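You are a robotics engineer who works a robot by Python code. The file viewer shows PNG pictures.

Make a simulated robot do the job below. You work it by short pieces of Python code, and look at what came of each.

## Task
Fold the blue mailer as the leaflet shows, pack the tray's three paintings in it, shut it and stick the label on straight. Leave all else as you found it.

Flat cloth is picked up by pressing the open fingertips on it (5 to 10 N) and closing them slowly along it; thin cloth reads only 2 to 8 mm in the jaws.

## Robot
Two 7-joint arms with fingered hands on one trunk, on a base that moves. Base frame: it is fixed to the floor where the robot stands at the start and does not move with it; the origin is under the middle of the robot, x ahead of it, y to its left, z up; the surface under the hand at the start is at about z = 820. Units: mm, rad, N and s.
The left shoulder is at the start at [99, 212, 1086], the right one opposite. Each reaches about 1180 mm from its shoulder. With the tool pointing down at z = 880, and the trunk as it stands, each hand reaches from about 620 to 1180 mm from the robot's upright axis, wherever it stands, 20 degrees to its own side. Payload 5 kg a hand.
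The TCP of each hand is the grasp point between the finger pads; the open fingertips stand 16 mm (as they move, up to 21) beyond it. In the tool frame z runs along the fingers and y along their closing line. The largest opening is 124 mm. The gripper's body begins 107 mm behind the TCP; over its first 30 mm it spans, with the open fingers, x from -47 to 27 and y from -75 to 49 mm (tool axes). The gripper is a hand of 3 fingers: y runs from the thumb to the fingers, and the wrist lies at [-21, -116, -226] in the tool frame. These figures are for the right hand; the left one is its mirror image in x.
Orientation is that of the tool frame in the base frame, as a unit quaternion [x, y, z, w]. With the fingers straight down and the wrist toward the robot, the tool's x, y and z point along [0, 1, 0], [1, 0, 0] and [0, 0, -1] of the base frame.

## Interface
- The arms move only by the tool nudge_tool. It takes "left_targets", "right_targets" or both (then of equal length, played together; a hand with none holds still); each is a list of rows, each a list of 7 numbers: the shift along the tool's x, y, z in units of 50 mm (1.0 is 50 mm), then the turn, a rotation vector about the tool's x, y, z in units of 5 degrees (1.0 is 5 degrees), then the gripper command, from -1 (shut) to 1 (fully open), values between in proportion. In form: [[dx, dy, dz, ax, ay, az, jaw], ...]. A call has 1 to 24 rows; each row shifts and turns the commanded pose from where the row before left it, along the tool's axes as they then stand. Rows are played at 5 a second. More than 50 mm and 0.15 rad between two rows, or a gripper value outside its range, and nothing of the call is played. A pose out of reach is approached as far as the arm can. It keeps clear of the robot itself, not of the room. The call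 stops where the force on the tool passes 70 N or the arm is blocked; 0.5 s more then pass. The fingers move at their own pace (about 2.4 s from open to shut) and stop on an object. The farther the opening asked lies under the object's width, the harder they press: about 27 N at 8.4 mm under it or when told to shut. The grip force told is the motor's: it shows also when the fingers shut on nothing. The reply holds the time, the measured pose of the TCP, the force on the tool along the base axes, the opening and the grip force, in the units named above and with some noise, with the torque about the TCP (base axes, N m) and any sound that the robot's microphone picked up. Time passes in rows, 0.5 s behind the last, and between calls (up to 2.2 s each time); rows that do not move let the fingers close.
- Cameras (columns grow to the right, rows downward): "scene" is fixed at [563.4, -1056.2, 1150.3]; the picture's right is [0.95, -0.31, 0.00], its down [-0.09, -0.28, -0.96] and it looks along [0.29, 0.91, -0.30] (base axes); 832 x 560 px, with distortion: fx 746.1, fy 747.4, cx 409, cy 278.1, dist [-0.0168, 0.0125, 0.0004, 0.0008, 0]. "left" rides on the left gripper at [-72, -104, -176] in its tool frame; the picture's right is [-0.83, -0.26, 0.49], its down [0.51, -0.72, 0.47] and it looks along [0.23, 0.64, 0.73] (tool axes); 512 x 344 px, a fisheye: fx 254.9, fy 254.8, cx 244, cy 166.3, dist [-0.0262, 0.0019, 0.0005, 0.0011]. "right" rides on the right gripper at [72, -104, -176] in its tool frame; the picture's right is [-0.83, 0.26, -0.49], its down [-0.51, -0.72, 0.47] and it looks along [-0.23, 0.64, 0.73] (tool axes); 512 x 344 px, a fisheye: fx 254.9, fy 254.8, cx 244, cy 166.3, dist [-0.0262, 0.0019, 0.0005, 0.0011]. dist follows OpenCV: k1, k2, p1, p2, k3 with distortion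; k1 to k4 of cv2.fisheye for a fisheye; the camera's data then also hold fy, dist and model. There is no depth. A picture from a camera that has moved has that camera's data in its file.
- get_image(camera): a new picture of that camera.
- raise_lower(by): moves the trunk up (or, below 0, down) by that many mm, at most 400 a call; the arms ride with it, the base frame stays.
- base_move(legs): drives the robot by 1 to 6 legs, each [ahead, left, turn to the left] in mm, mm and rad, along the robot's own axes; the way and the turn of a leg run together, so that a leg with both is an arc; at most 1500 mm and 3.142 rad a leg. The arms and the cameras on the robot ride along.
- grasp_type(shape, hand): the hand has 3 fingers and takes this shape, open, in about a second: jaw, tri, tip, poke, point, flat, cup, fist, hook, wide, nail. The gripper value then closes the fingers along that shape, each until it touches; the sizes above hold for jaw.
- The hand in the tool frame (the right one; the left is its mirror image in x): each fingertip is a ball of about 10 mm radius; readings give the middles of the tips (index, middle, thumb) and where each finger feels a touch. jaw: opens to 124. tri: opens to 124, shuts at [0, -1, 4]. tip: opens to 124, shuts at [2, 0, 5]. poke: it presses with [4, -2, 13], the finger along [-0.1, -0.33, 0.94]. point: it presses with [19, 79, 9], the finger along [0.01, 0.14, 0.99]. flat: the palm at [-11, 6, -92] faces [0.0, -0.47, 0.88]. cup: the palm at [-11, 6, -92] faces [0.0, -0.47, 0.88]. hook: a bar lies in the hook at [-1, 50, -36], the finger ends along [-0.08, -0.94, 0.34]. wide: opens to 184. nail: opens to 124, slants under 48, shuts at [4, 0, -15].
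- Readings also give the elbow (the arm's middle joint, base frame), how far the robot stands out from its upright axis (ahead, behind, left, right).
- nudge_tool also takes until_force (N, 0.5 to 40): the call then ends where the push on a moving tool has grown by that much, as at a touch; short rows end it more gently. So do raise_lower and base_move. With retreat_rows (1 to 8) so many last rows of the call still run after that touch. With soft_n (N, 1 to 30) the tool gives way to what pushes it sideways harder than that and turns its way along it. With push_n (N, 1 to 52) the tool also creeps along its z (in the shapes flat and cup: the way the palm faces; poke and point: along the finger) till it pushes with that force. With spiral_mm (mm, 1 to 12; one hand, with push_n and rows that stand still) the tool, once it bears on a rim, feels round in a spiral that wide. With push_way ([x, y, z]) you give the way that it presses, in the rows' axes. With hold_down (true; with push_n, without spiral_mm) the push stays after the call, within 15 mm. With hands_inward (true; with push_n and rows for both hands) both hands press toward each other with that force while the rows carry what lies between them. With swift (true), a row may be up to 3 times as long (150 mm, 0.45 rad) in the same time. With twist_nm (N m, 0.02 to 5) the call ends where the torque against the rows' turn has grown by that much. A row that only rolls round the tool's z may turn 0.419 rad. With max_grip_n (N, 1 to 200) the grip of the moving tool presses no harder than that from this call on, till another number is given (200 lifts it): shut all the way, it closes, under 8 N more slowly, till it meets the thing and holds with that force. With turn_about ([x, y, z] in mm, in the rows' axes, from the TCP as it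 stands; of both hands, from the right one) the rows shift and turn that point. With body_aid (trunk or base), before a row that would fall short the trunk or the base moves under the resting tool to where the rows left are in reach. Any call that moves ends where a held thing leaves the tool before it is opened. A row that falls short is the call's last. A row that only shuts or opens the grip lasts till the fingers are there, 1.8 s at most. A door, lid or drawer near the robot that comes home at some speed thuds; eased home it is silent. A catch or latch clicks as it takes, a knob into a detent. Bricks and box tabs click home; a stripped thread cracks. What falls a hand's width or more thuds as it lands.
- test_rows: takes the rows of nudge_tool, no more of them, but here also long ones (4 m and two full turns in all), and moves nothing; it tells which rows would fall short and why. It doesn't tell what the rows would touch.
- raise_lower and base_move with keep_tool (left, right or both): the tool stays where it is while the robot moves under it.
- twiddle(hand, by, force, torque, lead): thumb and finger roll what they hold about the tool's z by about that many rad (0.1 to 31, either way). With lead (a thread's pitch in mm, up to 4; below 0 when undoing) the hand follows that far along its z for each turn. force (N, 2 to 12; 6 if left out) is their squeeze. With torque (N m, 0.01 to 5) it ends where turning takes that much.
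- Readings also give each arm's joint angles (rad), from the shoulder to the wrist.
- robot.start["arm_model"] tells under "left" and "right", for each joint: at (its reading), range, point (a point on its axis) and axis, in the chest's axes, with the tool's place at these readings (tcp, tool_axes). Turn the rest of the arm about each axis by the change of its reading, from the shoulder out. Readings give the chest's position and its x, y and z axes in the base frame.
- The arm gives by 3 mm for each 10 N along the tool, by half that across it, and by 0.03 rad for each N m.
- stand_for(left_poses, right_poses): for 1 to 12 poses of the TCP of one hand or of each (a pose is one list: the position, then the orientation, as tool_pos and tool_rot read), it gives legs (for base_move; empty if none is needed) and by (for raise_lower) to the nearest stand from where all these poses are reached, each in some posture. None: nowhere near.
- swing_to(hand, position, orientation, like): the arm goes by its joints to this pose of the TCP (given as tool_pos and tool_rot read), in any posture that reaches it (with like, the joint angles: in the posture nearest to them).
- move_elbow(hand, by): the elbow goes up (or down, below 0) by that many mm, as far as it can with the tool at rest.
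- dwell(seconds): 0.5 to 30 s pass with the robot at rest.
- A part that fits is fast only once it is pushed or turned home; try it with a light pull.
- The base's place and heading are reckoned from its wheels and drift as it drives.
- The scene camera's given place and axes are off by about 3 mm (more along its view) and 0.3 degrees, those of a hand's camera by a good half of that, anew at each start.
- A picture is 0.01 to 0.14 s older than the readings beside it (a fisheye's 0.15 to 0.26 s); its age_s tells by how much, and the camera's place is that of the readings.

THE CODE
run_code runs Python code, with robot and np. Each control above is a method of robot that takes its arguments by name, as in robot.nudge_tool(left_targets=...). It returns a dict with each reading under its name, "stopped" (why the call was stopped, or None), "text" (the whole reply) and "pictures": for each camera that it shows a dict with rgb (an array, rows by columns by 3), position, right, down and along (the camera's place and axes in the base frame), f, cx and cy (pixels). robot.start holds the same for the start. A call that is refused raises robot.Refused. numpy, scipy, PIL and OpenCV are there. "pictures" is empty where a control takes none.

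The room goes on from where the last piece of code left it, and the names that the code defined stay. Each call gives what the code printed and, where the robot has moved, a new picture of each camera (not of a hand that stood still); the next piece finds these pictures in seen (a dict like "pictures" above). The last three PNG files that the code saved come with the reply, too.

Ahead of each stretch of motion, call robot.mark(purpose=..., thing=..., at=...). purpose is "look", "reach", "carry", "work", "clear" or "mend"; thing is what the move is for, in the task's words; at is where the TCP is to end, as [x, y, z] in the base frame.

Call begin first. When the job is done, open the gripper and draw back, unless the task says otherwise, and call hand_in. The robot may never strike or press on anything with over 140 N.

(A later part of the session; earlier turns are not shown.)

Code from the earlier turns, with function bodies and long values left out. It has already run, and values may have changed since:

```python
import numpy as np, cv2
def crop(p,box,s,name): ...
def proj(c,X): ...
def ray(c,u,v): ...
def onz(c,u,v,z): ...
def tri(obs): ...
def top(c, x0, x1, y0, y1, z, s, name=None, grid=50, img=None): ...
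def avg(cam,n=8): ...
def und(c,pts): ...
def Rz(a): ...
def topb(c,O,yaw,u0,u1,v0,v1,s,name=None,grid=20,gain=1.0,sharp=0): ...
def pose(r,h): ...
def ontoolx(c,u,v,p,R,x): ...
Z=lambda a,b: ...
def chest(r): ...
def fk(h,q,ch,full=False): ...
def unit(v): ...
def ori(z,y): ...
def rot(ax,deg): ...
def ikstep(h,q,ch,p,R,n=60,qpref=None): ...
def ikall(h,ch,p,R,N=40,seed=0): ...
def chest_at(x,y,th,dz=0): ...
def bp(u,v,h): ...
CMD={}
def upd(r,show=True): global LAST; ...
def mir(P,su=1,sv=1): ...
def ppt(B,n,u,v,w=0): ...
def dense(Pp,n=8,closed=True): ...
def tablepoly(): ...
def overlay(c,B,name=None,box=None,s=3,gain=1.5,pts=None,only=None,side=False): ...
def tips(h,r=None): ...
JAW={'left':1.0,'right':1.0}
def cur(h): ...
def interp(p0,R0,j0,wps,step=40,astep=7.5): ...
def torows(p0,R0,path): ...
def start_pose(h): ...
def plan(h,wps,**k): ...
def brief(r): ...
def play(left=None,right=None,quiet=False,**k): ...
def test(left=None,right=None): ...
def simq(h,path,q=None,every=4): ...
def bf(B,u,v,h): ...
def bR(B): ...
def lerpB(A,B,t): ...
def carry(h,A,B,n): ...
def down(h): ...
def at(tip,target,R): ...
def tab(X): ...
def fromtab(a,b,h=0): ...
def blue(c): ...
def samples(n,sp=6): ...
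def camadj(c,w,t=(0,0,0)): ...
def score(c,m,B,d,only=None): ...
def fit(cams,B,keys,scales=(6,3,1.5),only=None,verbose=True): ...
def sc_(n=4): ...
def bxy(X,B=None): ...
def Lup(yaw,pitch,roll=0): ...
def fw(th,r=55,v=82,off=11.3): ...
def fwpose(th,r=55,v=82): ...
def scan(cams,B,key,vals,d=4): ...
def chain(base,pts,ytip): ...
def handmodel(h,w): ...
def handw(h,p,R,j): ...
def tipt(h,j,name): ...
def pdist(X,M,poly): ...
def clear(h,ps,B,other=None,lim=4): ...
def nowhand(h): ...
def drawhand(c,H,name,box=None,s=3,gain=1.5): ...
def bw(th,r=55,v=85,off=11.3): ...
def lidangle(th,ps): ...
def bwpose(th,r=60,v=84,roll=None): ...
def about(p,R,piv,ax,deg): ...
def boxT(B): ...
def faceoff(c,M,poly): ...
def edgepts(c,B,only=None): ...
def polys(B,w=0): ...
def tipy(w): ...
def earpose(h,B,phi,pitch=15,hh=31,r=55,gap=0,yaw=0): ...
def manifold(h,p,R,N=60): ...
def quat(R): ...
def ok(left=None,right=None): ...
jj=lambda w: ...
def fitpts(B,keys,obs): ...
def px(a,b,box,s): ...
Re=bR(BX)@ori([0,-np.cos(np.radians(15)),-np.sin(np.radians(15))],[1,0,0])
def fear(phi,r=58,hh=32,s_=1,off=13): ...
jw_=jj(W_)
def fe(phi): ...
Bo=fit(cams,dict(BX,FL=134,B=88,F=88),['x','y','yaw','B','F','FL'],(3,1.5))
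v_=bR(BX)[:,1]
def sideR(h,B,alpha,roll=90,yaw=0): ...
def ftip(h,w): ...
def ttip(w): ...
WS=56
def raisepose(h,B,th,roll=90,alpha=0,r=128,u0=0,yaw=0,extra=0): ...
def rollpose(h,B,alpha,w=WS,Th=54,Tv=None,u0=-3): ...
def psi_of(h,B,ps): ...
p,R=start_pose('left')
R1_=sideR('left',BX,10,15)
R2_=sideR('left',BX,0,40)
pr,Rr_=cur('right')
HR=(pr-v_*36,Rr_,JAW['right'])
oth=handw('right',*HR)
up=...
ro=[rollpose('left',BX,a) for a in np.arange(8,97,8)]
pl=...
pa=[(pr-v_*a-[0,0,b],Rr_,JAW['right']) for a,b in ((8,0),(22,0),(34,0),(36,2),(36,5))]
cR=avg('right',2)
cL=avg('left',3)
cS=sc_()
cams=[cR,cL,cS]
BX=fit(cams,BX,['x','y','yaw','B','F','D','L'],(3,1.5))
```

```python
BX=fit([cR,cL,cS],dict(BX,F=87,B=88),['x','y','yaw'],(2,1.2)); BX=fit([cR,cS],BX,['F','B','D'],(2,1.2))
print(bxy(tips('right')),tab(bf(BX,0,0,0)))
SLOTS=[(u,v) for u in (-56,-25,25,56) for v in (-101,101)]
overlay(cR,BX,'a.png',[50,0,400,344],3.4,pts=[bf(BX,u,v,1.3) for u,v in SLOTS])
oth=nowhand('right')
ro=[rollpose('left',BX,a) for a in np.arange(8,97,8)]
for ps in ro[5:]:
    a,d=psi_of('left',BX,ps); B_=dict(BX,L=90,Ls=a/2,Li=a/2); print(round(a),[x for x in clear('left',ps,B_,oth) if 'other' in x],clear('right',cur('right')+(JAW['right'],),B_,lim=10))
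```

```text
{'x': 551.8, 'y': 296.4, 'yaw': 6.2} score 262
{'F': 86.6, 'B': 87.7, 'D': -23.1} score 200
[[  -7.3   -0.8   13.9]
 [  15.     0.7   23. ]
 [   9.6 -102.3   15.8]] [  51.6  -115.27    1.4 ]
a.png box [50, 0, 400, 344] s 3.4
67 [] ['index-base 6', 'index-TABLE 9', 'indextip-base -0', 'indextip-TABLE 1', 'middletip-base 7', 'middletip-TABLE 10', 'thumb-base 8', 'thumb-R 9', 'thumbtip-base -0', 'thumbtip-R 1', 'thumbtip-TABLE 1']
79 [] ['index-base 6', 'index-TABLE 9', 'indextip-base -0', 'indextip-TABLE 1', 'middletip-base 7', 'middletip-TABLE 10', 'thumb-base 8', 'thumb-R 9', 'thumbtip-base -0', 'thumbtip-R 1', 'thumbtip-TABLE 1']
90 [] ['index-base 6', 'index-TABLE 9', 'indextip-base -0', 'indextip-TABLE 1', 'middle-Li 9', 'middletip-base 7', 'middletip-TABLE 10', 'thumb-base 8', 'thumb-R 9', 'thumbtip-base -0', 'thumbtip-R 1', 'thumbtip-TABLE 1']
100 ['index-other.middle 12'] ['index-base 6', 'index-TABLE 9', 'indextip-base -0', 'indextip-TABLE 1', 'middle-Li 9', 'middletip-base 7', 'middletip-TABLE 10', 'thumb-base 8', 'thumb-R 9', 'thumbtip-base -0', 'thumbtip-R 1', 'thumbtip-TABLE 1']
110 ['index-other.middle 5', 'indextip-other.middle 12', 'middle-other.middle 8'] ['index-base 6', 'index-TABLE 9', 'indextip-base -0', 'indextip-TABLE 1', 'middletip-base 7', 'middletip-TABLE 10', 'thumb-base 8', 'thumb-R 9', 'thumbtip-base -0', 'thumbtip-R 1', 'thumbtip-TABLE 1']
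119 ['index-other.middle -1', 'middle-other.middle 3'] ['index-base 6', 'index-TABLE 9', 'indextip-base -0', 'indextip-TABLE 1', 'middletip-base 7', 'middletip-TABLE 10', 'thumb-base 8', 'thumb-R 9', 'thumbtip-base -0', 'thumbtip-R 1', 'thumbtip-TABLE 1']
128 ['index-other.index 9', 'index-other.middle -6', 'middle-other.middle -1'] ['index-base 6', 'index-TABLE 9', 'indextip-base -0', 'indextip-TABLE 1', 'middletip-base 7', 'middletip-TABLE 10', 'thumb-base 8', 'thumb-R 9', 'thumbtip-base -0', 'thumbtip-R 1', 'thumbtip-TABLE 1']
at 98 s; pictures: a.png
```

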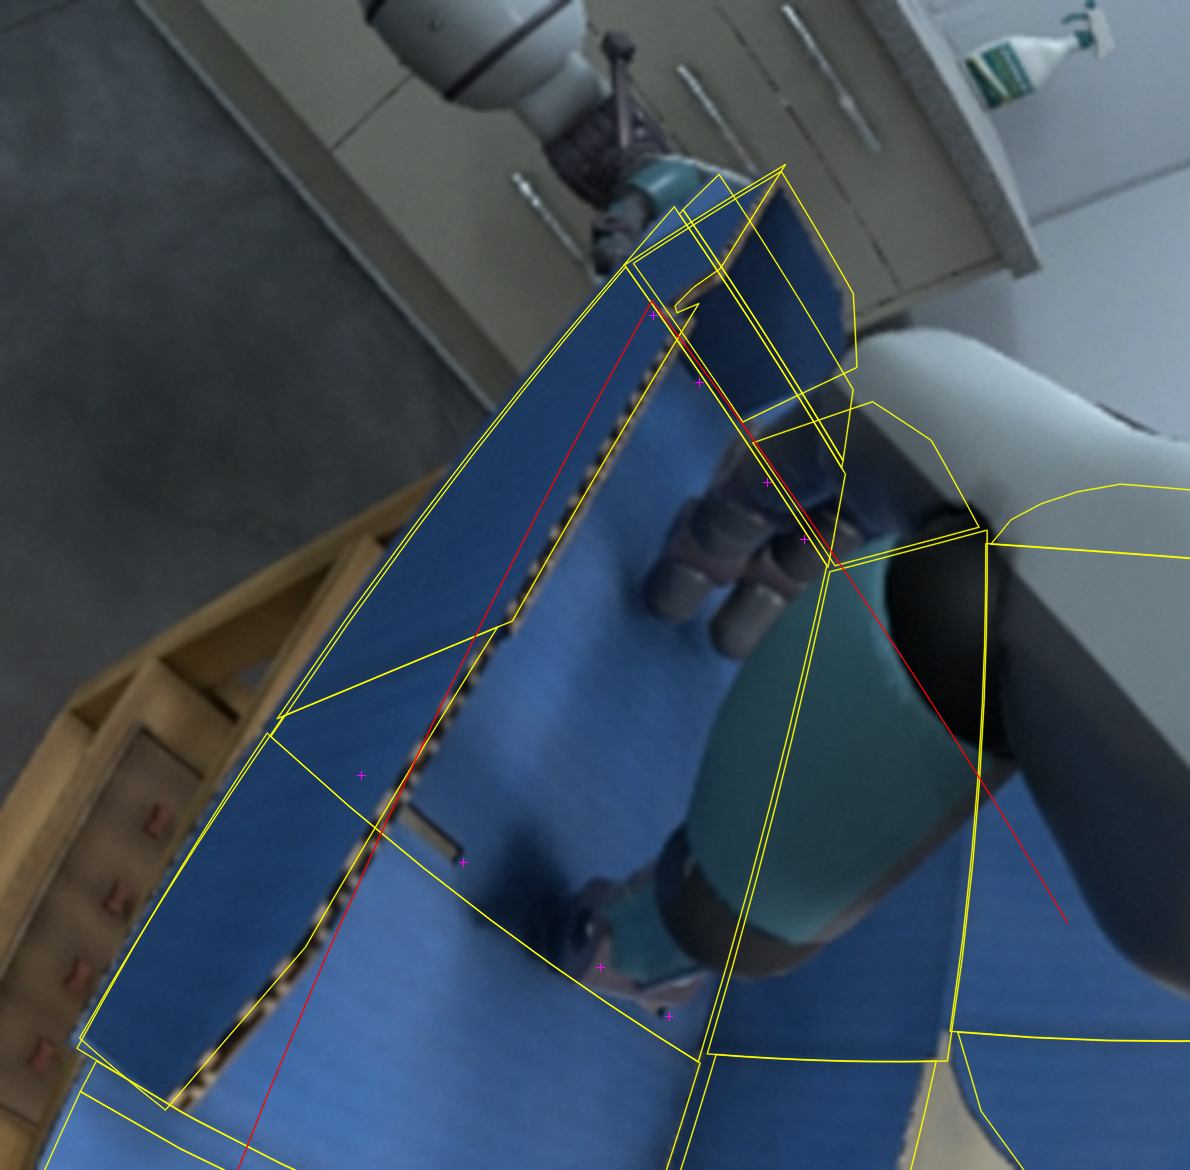

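```python
BX=dict(BX,x=551.5,y=297,yaw=6.2,L=0); u_=bR(BX)[:,0]; v_=bR(BX)[:,1]
up=[raisepose('left',BX,0,42,u0=10,extra=13)]+[raisepose('left',BX,t,np.interp(t,[0,72],[42,90]),np.interp(t,[0,90],[0,3]),u0=np.interp(t,[0,72],[10,0]),extra=1) for t in (3,12,22,33,44,55,66,75,82,87,89,89)]
robot.mark(purpose='work',thing='left side wall of the blue mailer',at=list(map(float,up[-1][0])))
if ok(left=up):
    r=play(left=up); print(bxy(tips('left')),bxy(tips('right')))
    cR=avg('right',2); cL=avg('left',3); cS=sc_(); cams=[cR,cL,cS]
    Bo=fit(cams,dict(BX,L=86),['x','y','yaw','B','F','L','Li'],(3,1.5))
    overlay(cR,Bo,'a.png',[100,0,400,300],3,side=True); overlay(cL,Bo,'b.png',[0,0,512,344],2.5);
```

```text
t=100.5 stopped=None
 left pos [532.1, 428.2, 914.7] F [-0.2, 0.9, -0.1] w 56.7 g 0.2 elbow [106.8, 562.5, 713.0] q [ 1.2   0.24 -0.04  1.3   2.4  -1.48 -1.27]
 right pos [560.4, 246.3, 840.6] F [1.5, 2.2, 17.9] w 80.3 g 0.0 elbow [291.3, -206.4, 846.3] q [ 1.5   0.61 -0.68  1.86  1.28 -1.35 -0.83]
  | left_touch: [[-13.9, 39.6, 15.9], -, -]
  | right_touch: [[13.1, 54.3, 13.9], -, [4.7, -57.5, 14.7]]
  | left joints allow a turn about the tool's z of: [1.571, -4.538]
[[-14.3 125.5 131.4]
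 [ 10.5 125.9 131.8]
 [ -4.9 131.2  54.7]] [[  -6.4   -1.6   13.1]
 [  15.4   -0.2   22.4]
 [   9.7 -102.9   14. ]]
{'x': 550.5, 'y': 301.7, 'yaw': 6.7, 'B': 87.0, 'F': 87.1, 'L': 90.2, 'Li': 5.7} score 403
a.png box [100, 0, 400, 300] s 3
b.png box [0, 0, 512, 344] s 2.5
at 101 s; pictures: scene, right, left, a.png, b.png
```

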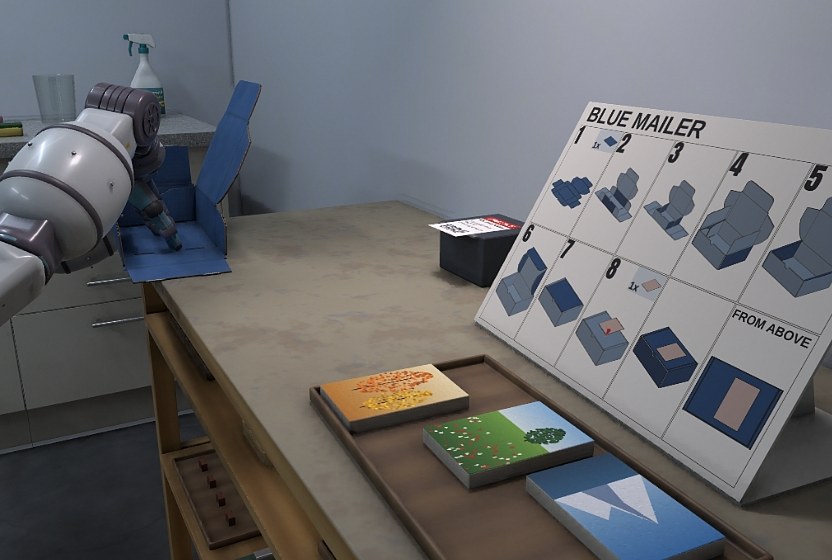

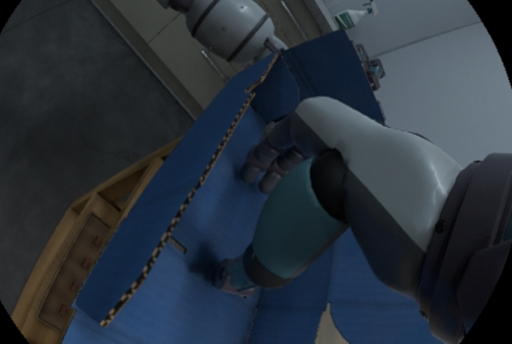

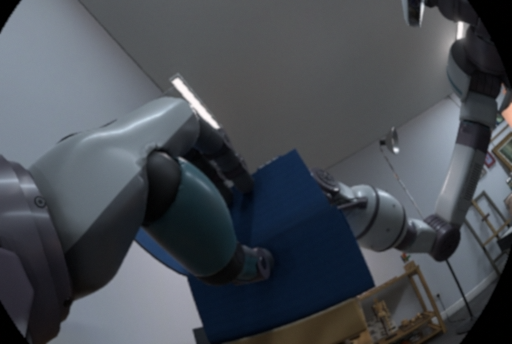

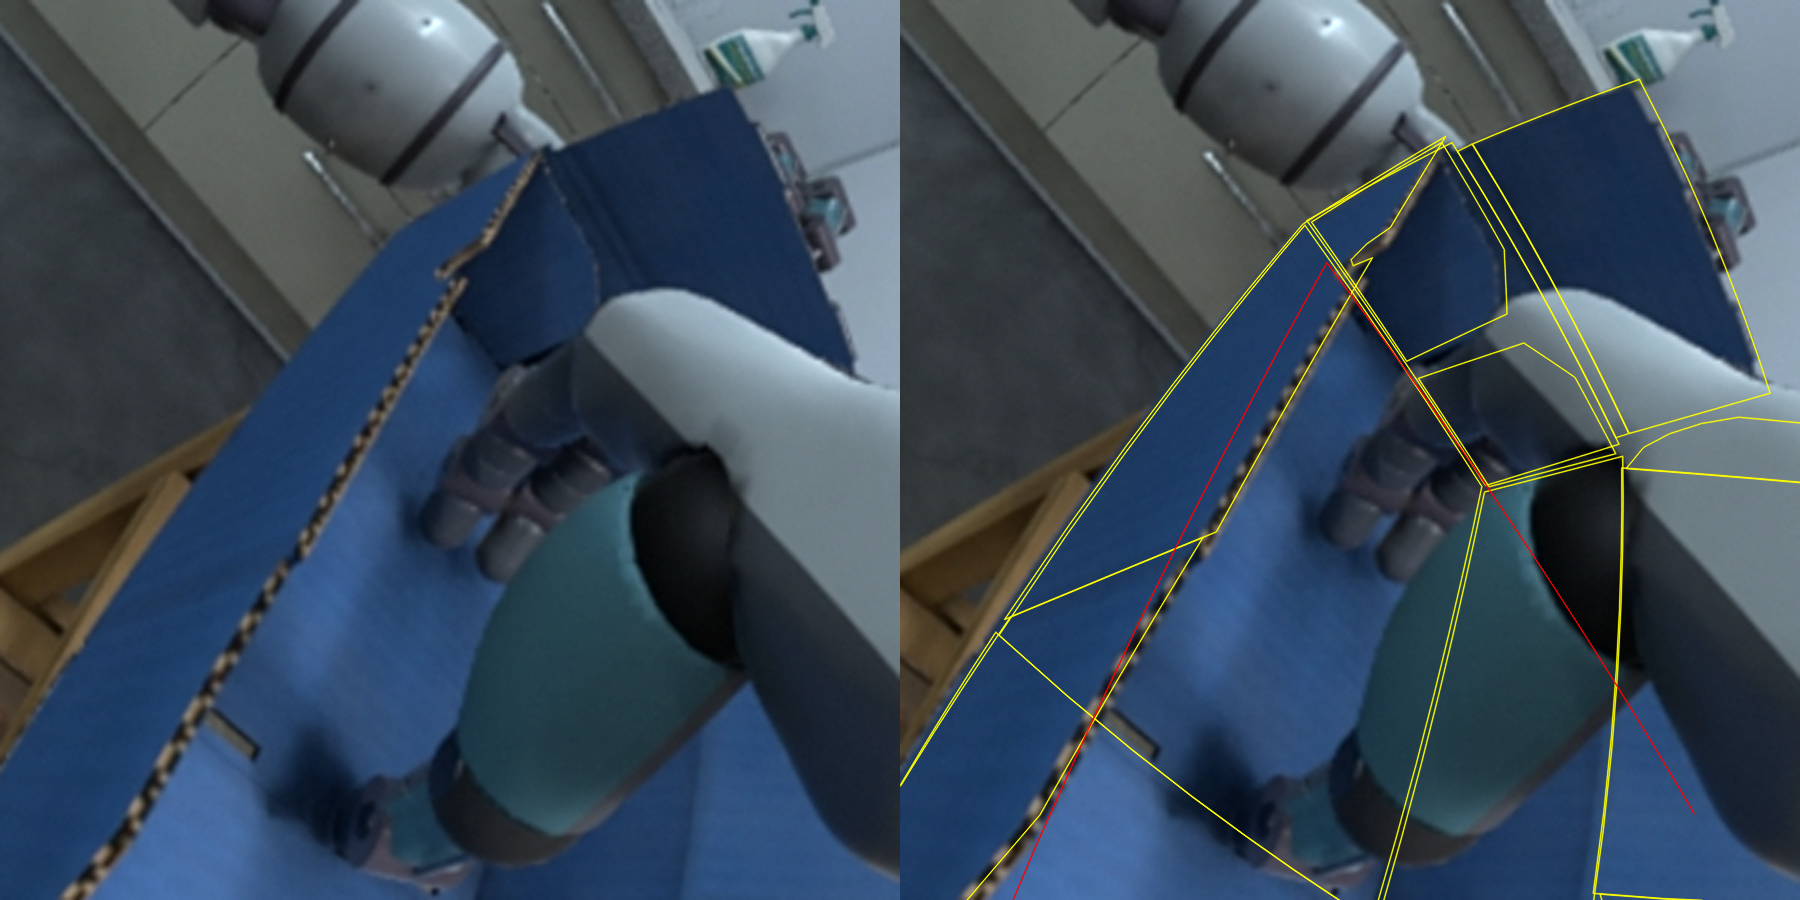

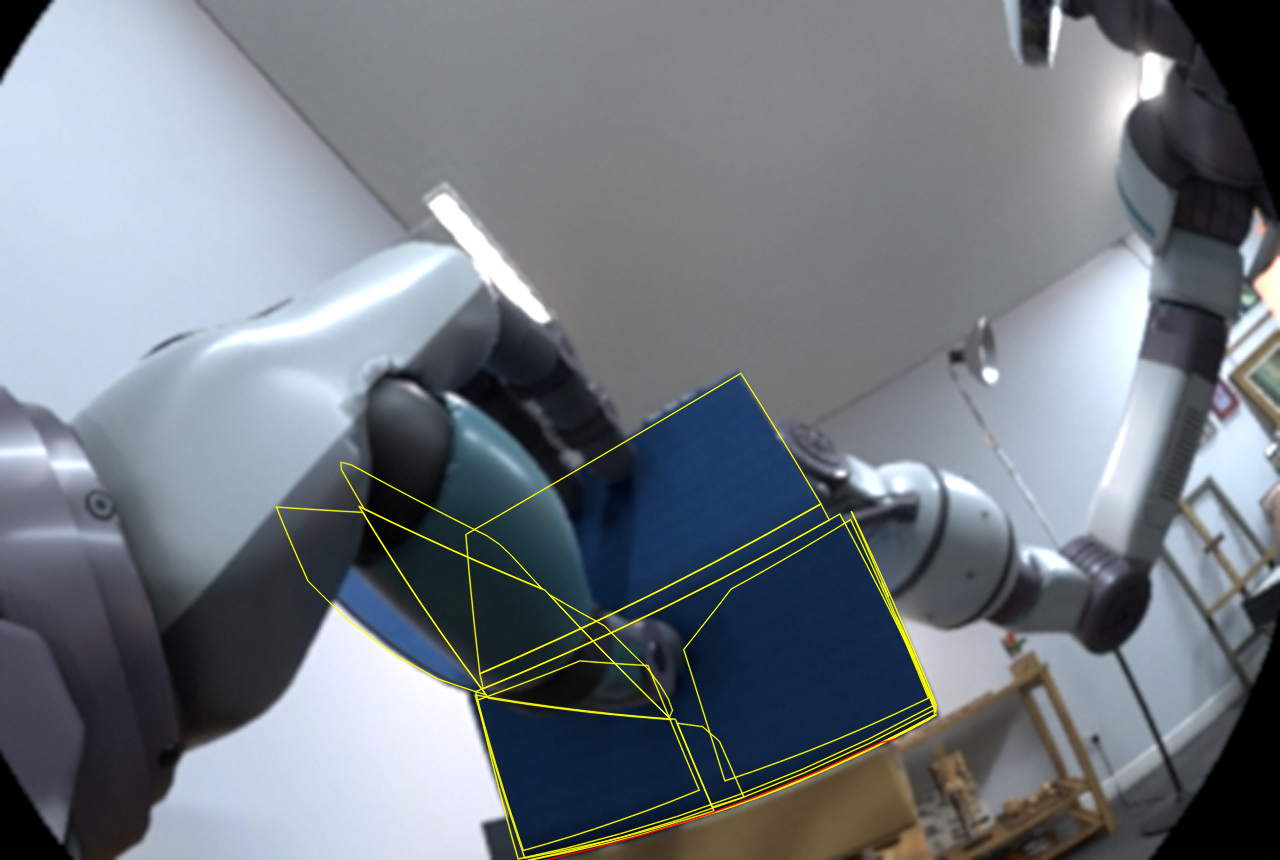

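```python
BX=dict(BX,x=551.2,y=298,yaw=6.3,L=90)
ro=[rollpose('left',BX,a,Th=55,Tv=tv) for a,tv in ((7,127),(14,124.5),(22,123.5),(30,123),(38,122.5),(46,122),(54,122),(62,122),(69,122),(74,122),(74,122),(74,122))]
robot.mark(purpose='work',thing='left inner wall of the blue mailer',at=list(map(float,bf(BX,0,104,30))))
if ok(left=ro):
    r=play(left=ro); print(bxy(tips('left')),bxy(tips('right')))
    cR=avg('right',2); cL=avg('left',3); cS=sc_(); cams=[cR,cL,cS]
    Bo=fit(cams,dict(BX,Ls=50,Li=50),['x','y','yaw','Ls','Li'],(3,1.5))
    overlay(cR,Bo,'a.png',[100,0,400,300],3,side=True); overlay(cL,Bo,'b.png',[100,0,512,344],2.2,side=True);
```

```text
t=103.4 stopped=None
 left pos [536.6, 383.7, 894.3] F [-0.3, -0.3, 2.5] w 55.6 g 0.1 elbow [172.4, 686.7, 866.6] q [ 1.59  0.52 -0.58  1.55  1.71 -1.55 -0.84]
 right pos [559.9, 246.0, 841.5] F [1.1, 1.0, 19.1] w 81.3 g 0.0 elbow [290.6, -205.2, 842.7] q [ 1.5   0.61 -0.67  1.86  1.28 -1.34 -0.83]
  | left_mean force: [0.03, 0.23, 1.62]
  | left_touch: [-, [14.1, 35.3, 17.0], -]
  | right_mean force: [1.36, 1.78, 18.6]
  | right_touch: [[14.2, 53.1, 16.5], -, [4.9, -57.7, 15.0]]
  | left joints allow a turn about the tool's z of: [2.269, -3.665]
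[[-14.6  49.9  78.5]
 [ 10.8  48.2  79.3]
 [ -4.6 123.6  59.7]] [[  -7.3   -2.9   13.9]
 [  15.1   -1.5   23.6]
 [   8.7 -103.4   15.1]]
{'x': 552.0, 'y': 298.2, 'yaw': 6.6, 'Ls': 74.6, 'Li': 25.0} score 380
a.png box [100, 0, 400, 300] s 3
b.png box [100, 0, 512, 344] s 2.2
at 103 s; pictures: scene, left, a.png, b.png
```

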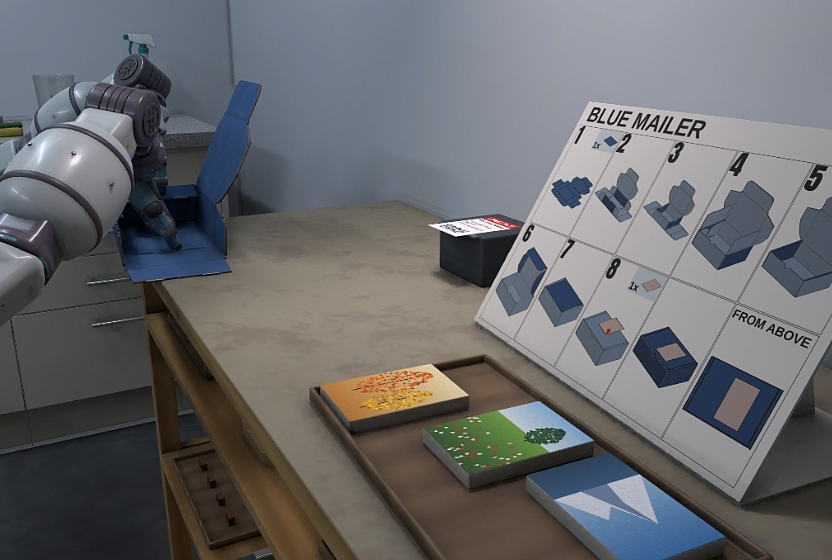

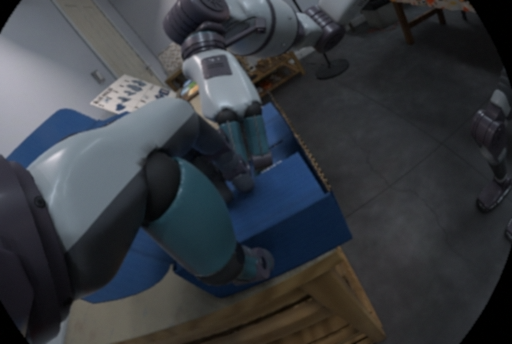

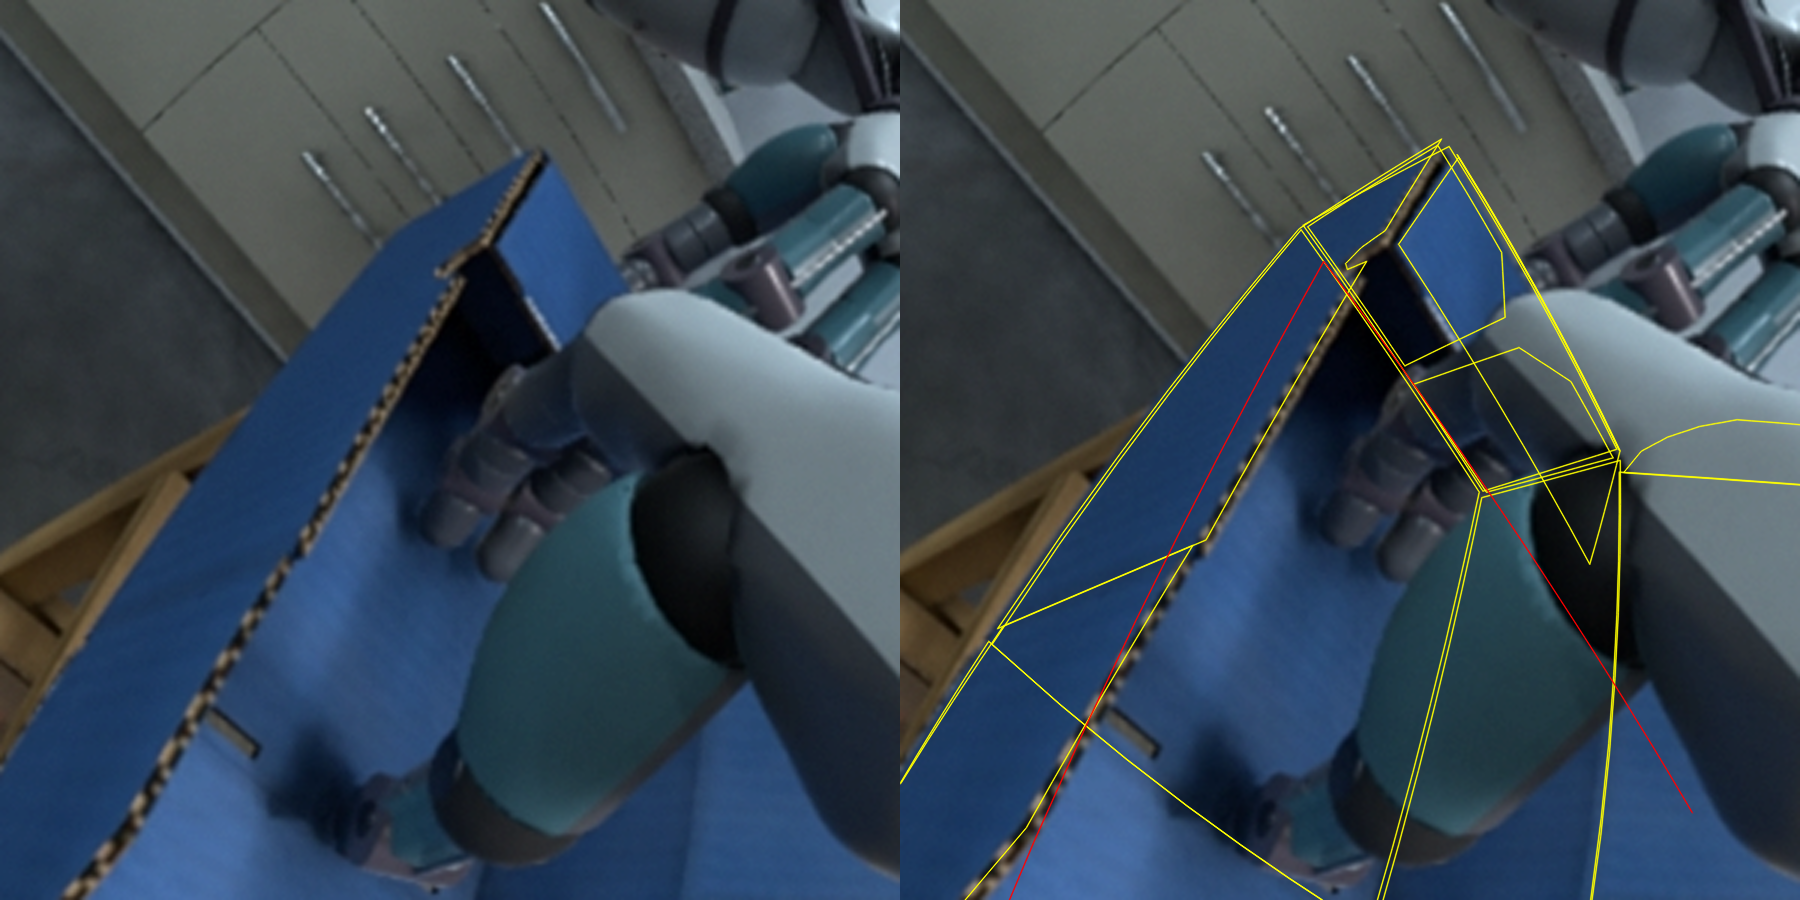

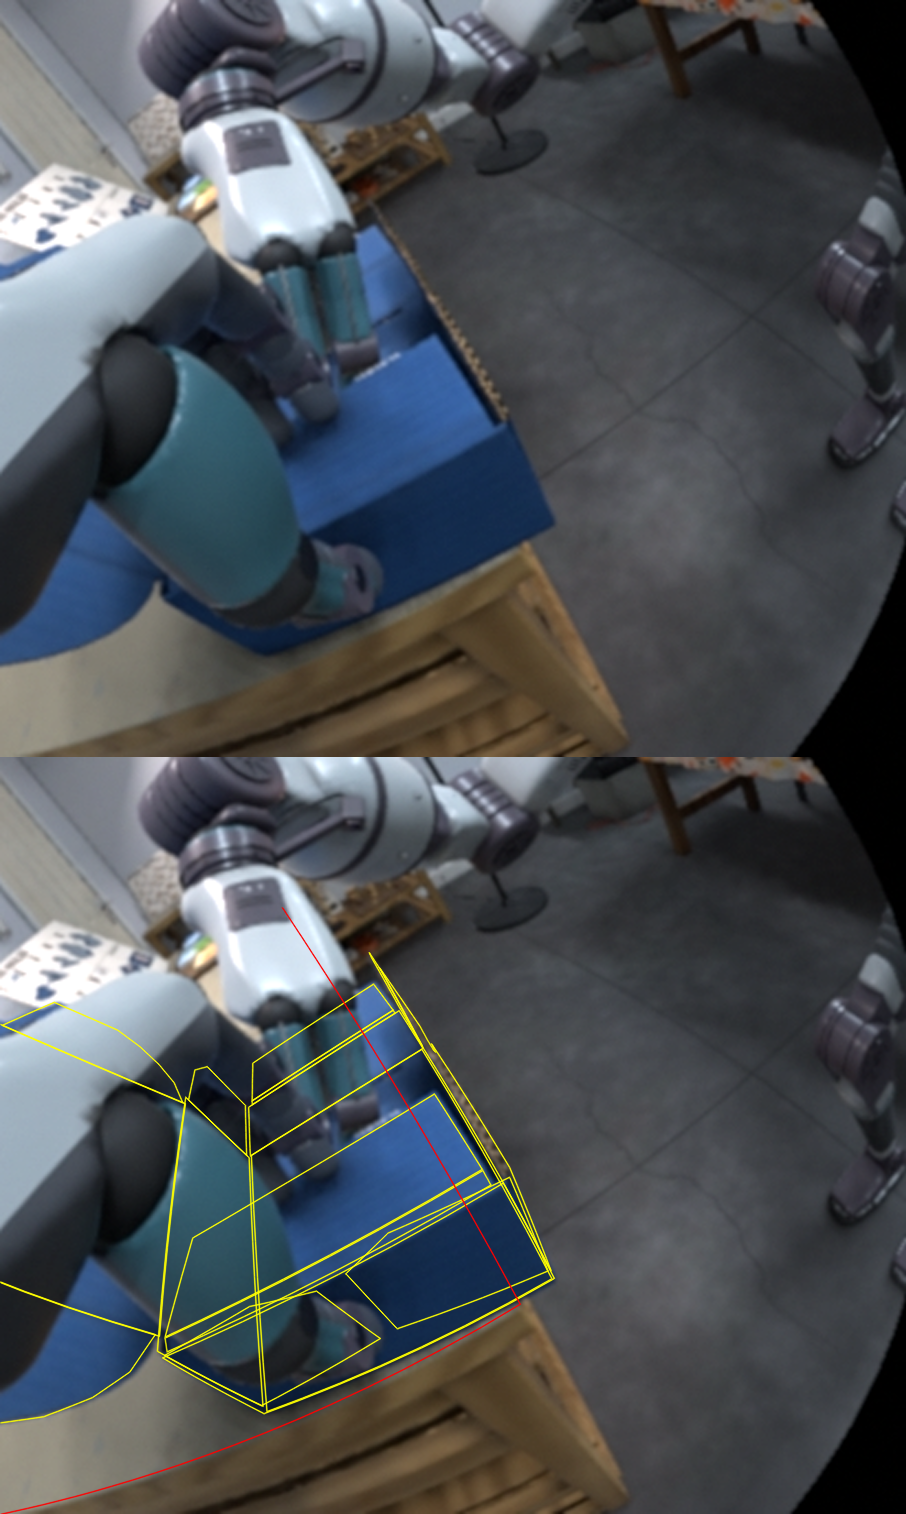

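```python
BX=dict(BX,x=551.6,y=298,yaw=6.4); CMD.pop('left',None)
pn=[rollpose('left',BX,a,w,th,tv) for a,w,th,tv in ((77,52,54,122.5),(80,46,49,122),(83,40,44,122),(86,34,39,121.7),(88,28,35,121.5),(89,22,31,121.2),(90,17,28,121),(90,15,27,121.6),(90,15,27,121.6),(90,15,27,121.6))]
oth=nowhand('right')
for ps in pn[:8]:
    a,d=psi_of('left',BX,ps); print(round(a),round(d),[x for x in clear('left',ps,dict(BX,Ls=a/2,Li=a/2),oth) if 'other' in x or '-Li' not in x])
if ok(left=pn):
    r=play(left=pn); print(bxy(tips('left')),bxy(tips('right')))
    cR=avg('right',2); cL=avg('left',3); cS=sc_(); cams=[cR,cL,cS]
    Bo=dict(BX,Ls=88,Li=88)
    overlay(cR,Bo,'a.png',[170,20,370,200],4.5,side=True); overlay(cL,Bo,'b.png',[150,60,450,344],3,side=True);
```

```text
109 52 ['thumb-L 3', 'thumbtip-L 2']
122 49 ['thumb-L 3', 'thumbtip-L 1']
135 47 ['thumb-L 3', 'thumbtip-L 2']
147 48 ['thumb-L 2', 'thumbtip-L 1']
157 48 ['thumb-L 2', 'thumbtip-L 1']
165 49 ['thumb-L 2', 'thumbtip-L 1']
172 50 ['indextip-FL 3', 'middletip-BL 4', 'thumb-L 1', 'thumbtip-L 1']
175 50 ['indextip-FL 1', 'middletip-BL 1', 'thumb-L 2', 'thumbtip-L 1']
t=105.8 stopped=None
 left pos [537.4, 399.2, 852.0] F [1.6, -6.1, 3.2] w 29.4 g 13.0 elbow [184.6, 689.5, 889.1] q [ 1.65  0.53 -0.72  1.56  1.54 -1.63 -0.8 ]
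 right pos [559.6, 245.6, 841.1] F [0.8, 1.6, 18.0] w 79.0 g 0.0 elbow [286.4, -208.2, 844.8] q [ 1.5   0.61 -0.67  1.86  1.28 -1.34 -0.83]
  | left_mean force: [1.52, -6.28, 3.6]
  | left_touch: [[-9.4, 17.6, 7.0], [16.4, 16.5, 6.5], [-0.5, -7.2, 1.7]]
  | right_mean force: [0.29, 2.2, 17.89]
  | right_touch: [[13.2, 52.9, 15.9], -, [3.8, -56.7, 15.1]]
  | left joints allow a turn about the tool's z of: [2.269, -3.491]
[[-11.5  78.4  27.1]
 [ 13.5  78.   27.8]
 [ -3.  119.2  29.2]] [[  -7.2   -4.    15. ]
 [  14.5   -1.9   23.3]
 [   7.4 -103.4   14.9]]
a.png box [170, 20, 370, 200] s 4.5
b.png box [150, 60, 450, 344] s 3
at 106 s; pictures: scene, left, a.png, b.png
```

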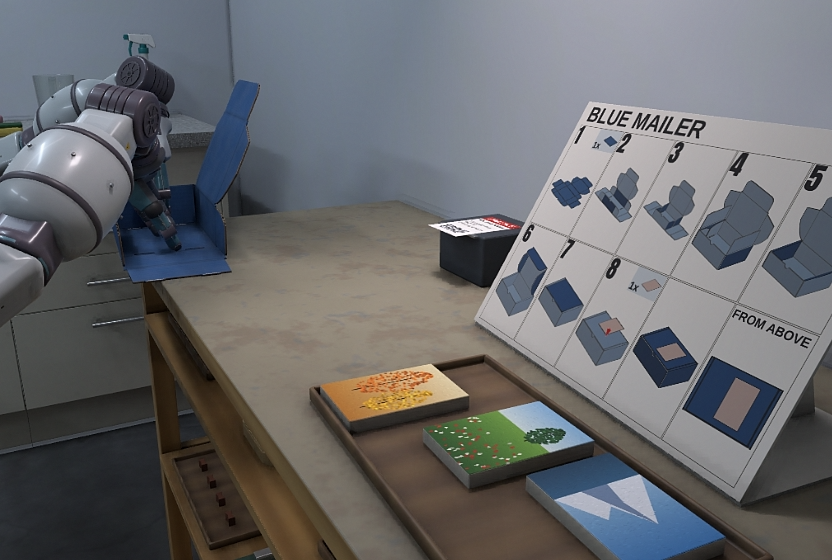

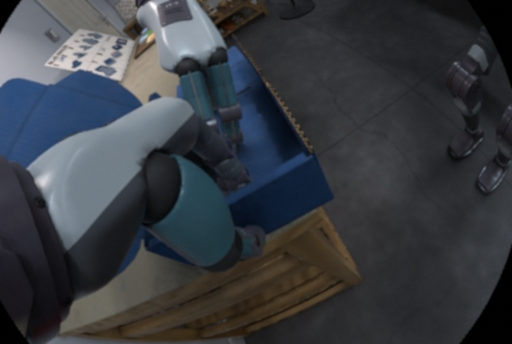

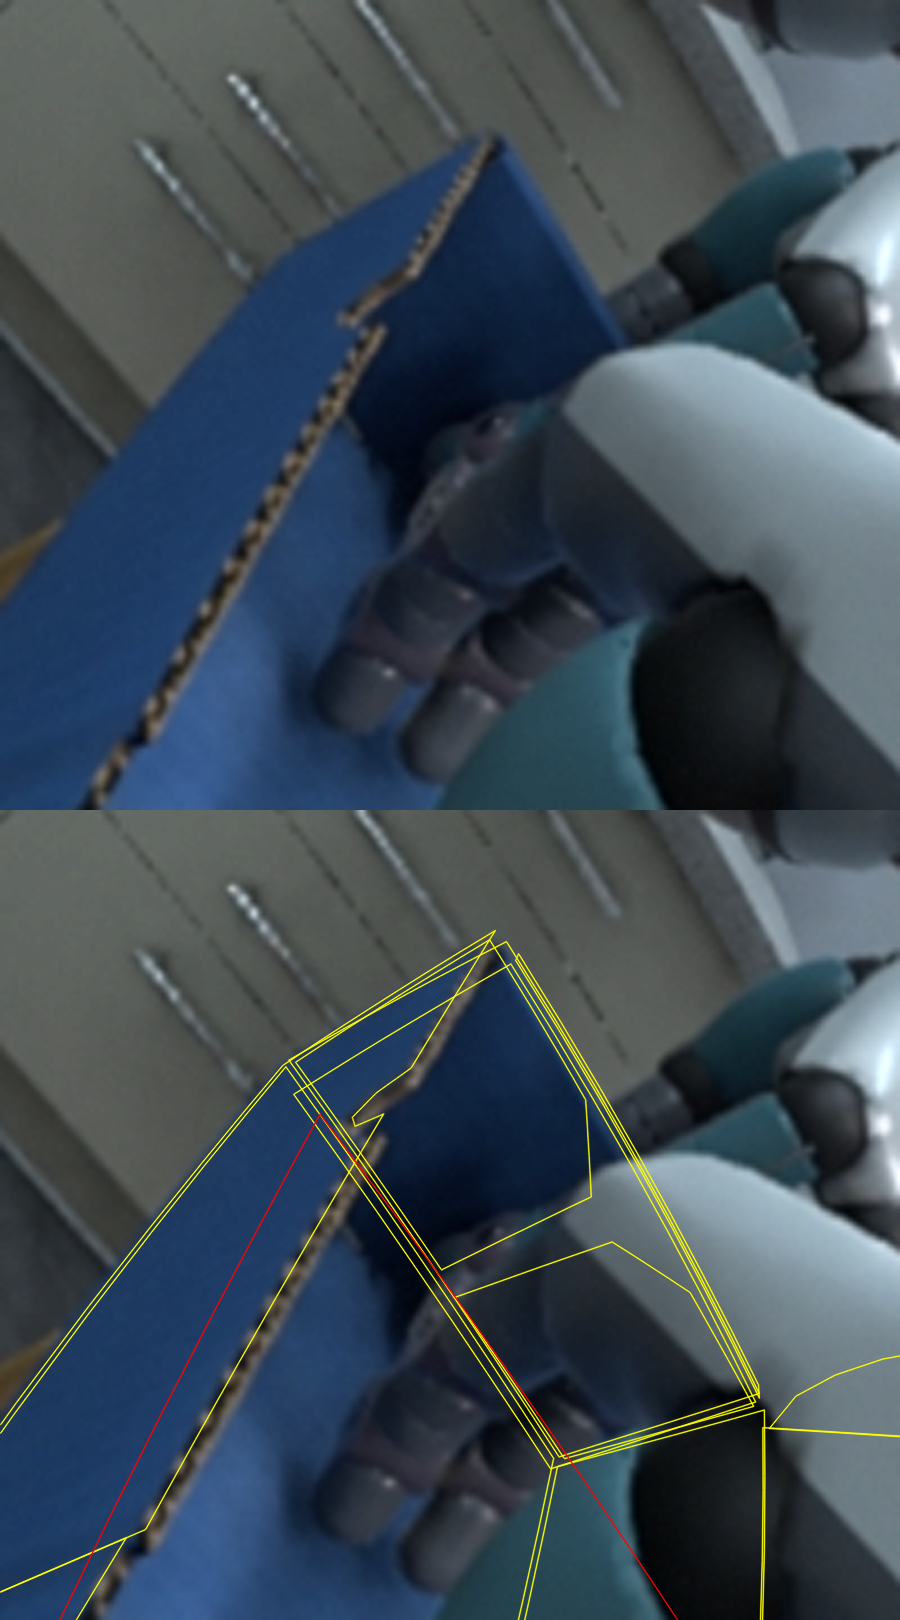

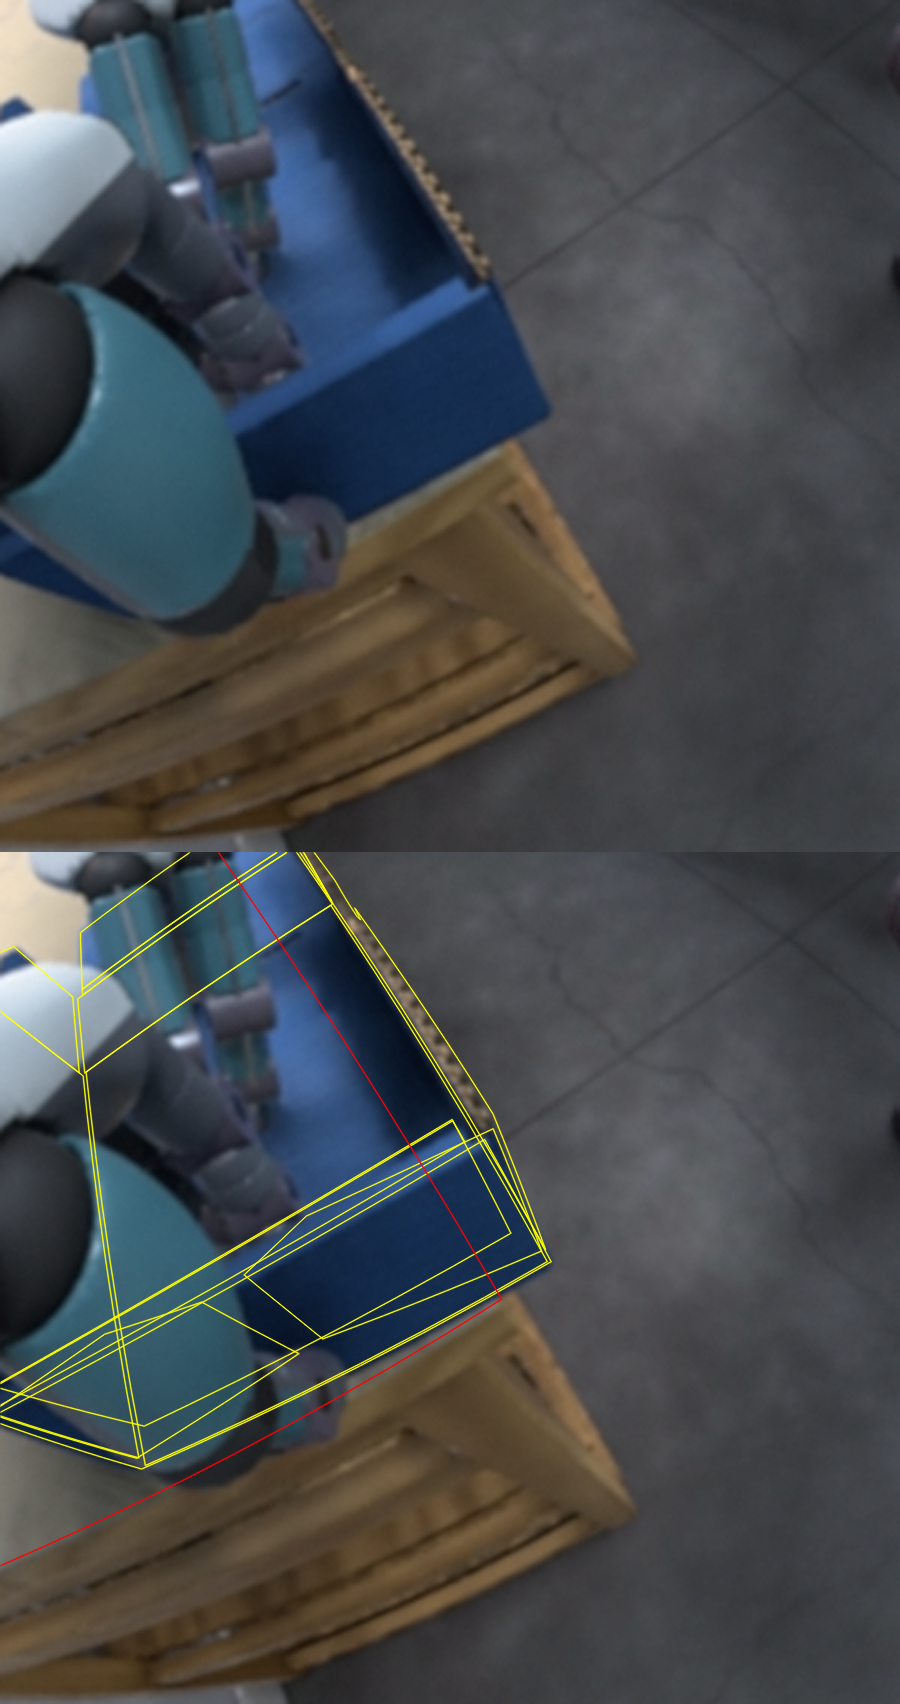

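```python
p,R=start_pose('left')
r=play(left=[(p,R,-1)]*3,max_grip_n=30); print(r['text']); print(bxy(tips('left')))
cR=avg('right',2); Bo=dict(BX,Ls=90,Li=90); overlay(cR,Bo,'a.png',[170,20,370,200],4.5,side=True,gain=2.2);
```

```text
t=106.9 stopped=None
 left pos [537.3, 398.8, 852.4] F [1.7, -5.5, 4.4] w 25.7 g 22.4 elbow [184.6, 689.5, 889.1] q [ 1.65  0.53 -0.72  1.56  1.54 -1.63 -0.8 ]
 right pos [558.8, 245.9, 840.5] F [0.0, 1.8, 18.4] w 82.2 g 0.0 elbow [286.4, -208.2, 844.8] q [ 1.5   0.61 -0.67  1.86  1.28 -1.34 -0.83]
  | left_mean force: [1.41, -6.19, 3.8]
  | left_touch: [[-8.3, 16.3, 6.8], [14.8, 15.9, 7.3], [-1.7, -7.6, 2.5]]
  | right_mean force: [0.0, 1.31, 18.02]
  | right_touch: [[14.1, 53.7, 16.1], -, [4.1, -57.1, 16.0]]
  | left joints allow a turn about the tool's z of: [2.269, -3.491]
time: 106.9
left_tool_pos: [537.3, 398.8, 852.4]
left_tool_rot: [0.998, 0.059, 0.001, 0.003]
left_ft_force: [1.7, -5.5, 4.4]
left_mean force: [1.41, -6.19, 3.8]
left_wrist_torque: [-0.21, -0.03, 0.04]
left_grip_width: 25.7
left_grip_force: 22.4
left_shape: wide
left_fingertips: [[-7.7, 21.8, 4.7], [14.7, 23.3, 4.2], [-0.9, -16.7, 2.1]]
left_touch: [[-8.3, 16.3, 6.8], [14.8, 15.9, 7.3], [-1.7, -7.6, 2.5]]
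left_joint angles: [1.653, 0.529, -0.716, 1.56, 1.541, -1.627, -0.799]
left_elbow: [184.6, 689.5, 889.1]
right_tool_pos: [558.8, 245.9, 840.5]
right_tool_rot: [-0.09, 0.976, 0.038, 0.195]
right_ft_force: [0.0, 1.8, 18.4]
right_mean force: [0.0, 1.31, 18.02]
right_wrist_torque: [-0.4, -0.08, -0.05]
right_grip_width: 82.2
right_grip_force: 0.0
right_shape: wide
right_fingertips: [[8.0, 49.2, 6.3], [-15.4, 50.0, 5.5], [0.3, -49.7, 4.1]]
right_touch: [[14.1, 53.7, 16.1], -, [4.1, -57.1, 16.0]]
right_joint angles: [1.496, 0.607, -0.672, 1.861, 1.279, -1.342, -0.826]
right_elbow: [286.4, -208.2, 844.8]
left joints allow a turn about the tool's z of: [2.269, -3.491]
trunk travel left (down, up): [-274.0, 289.0]
robot x, y, heading: [-212.1, 176.2, 0.175]
stands out: [858.0, 298.0, 529.0, 561.0]
chest position: [-131.5, 192.0, 1097.9]
chest axes: [[0.7959, 0.1404, -0.5889], [-0.1735, 0.9848, 0.0003], [0.58, 0.102, 0.8082]]
[[-10.5  79.9  27.1]
 [ 11.9  78.5  27.7]
 [ -4.  118.4  29.5]]
a.png box [170, 20, 370, 200] s 4.5
at 107 s; pictures: scene, right, left, a.png
```

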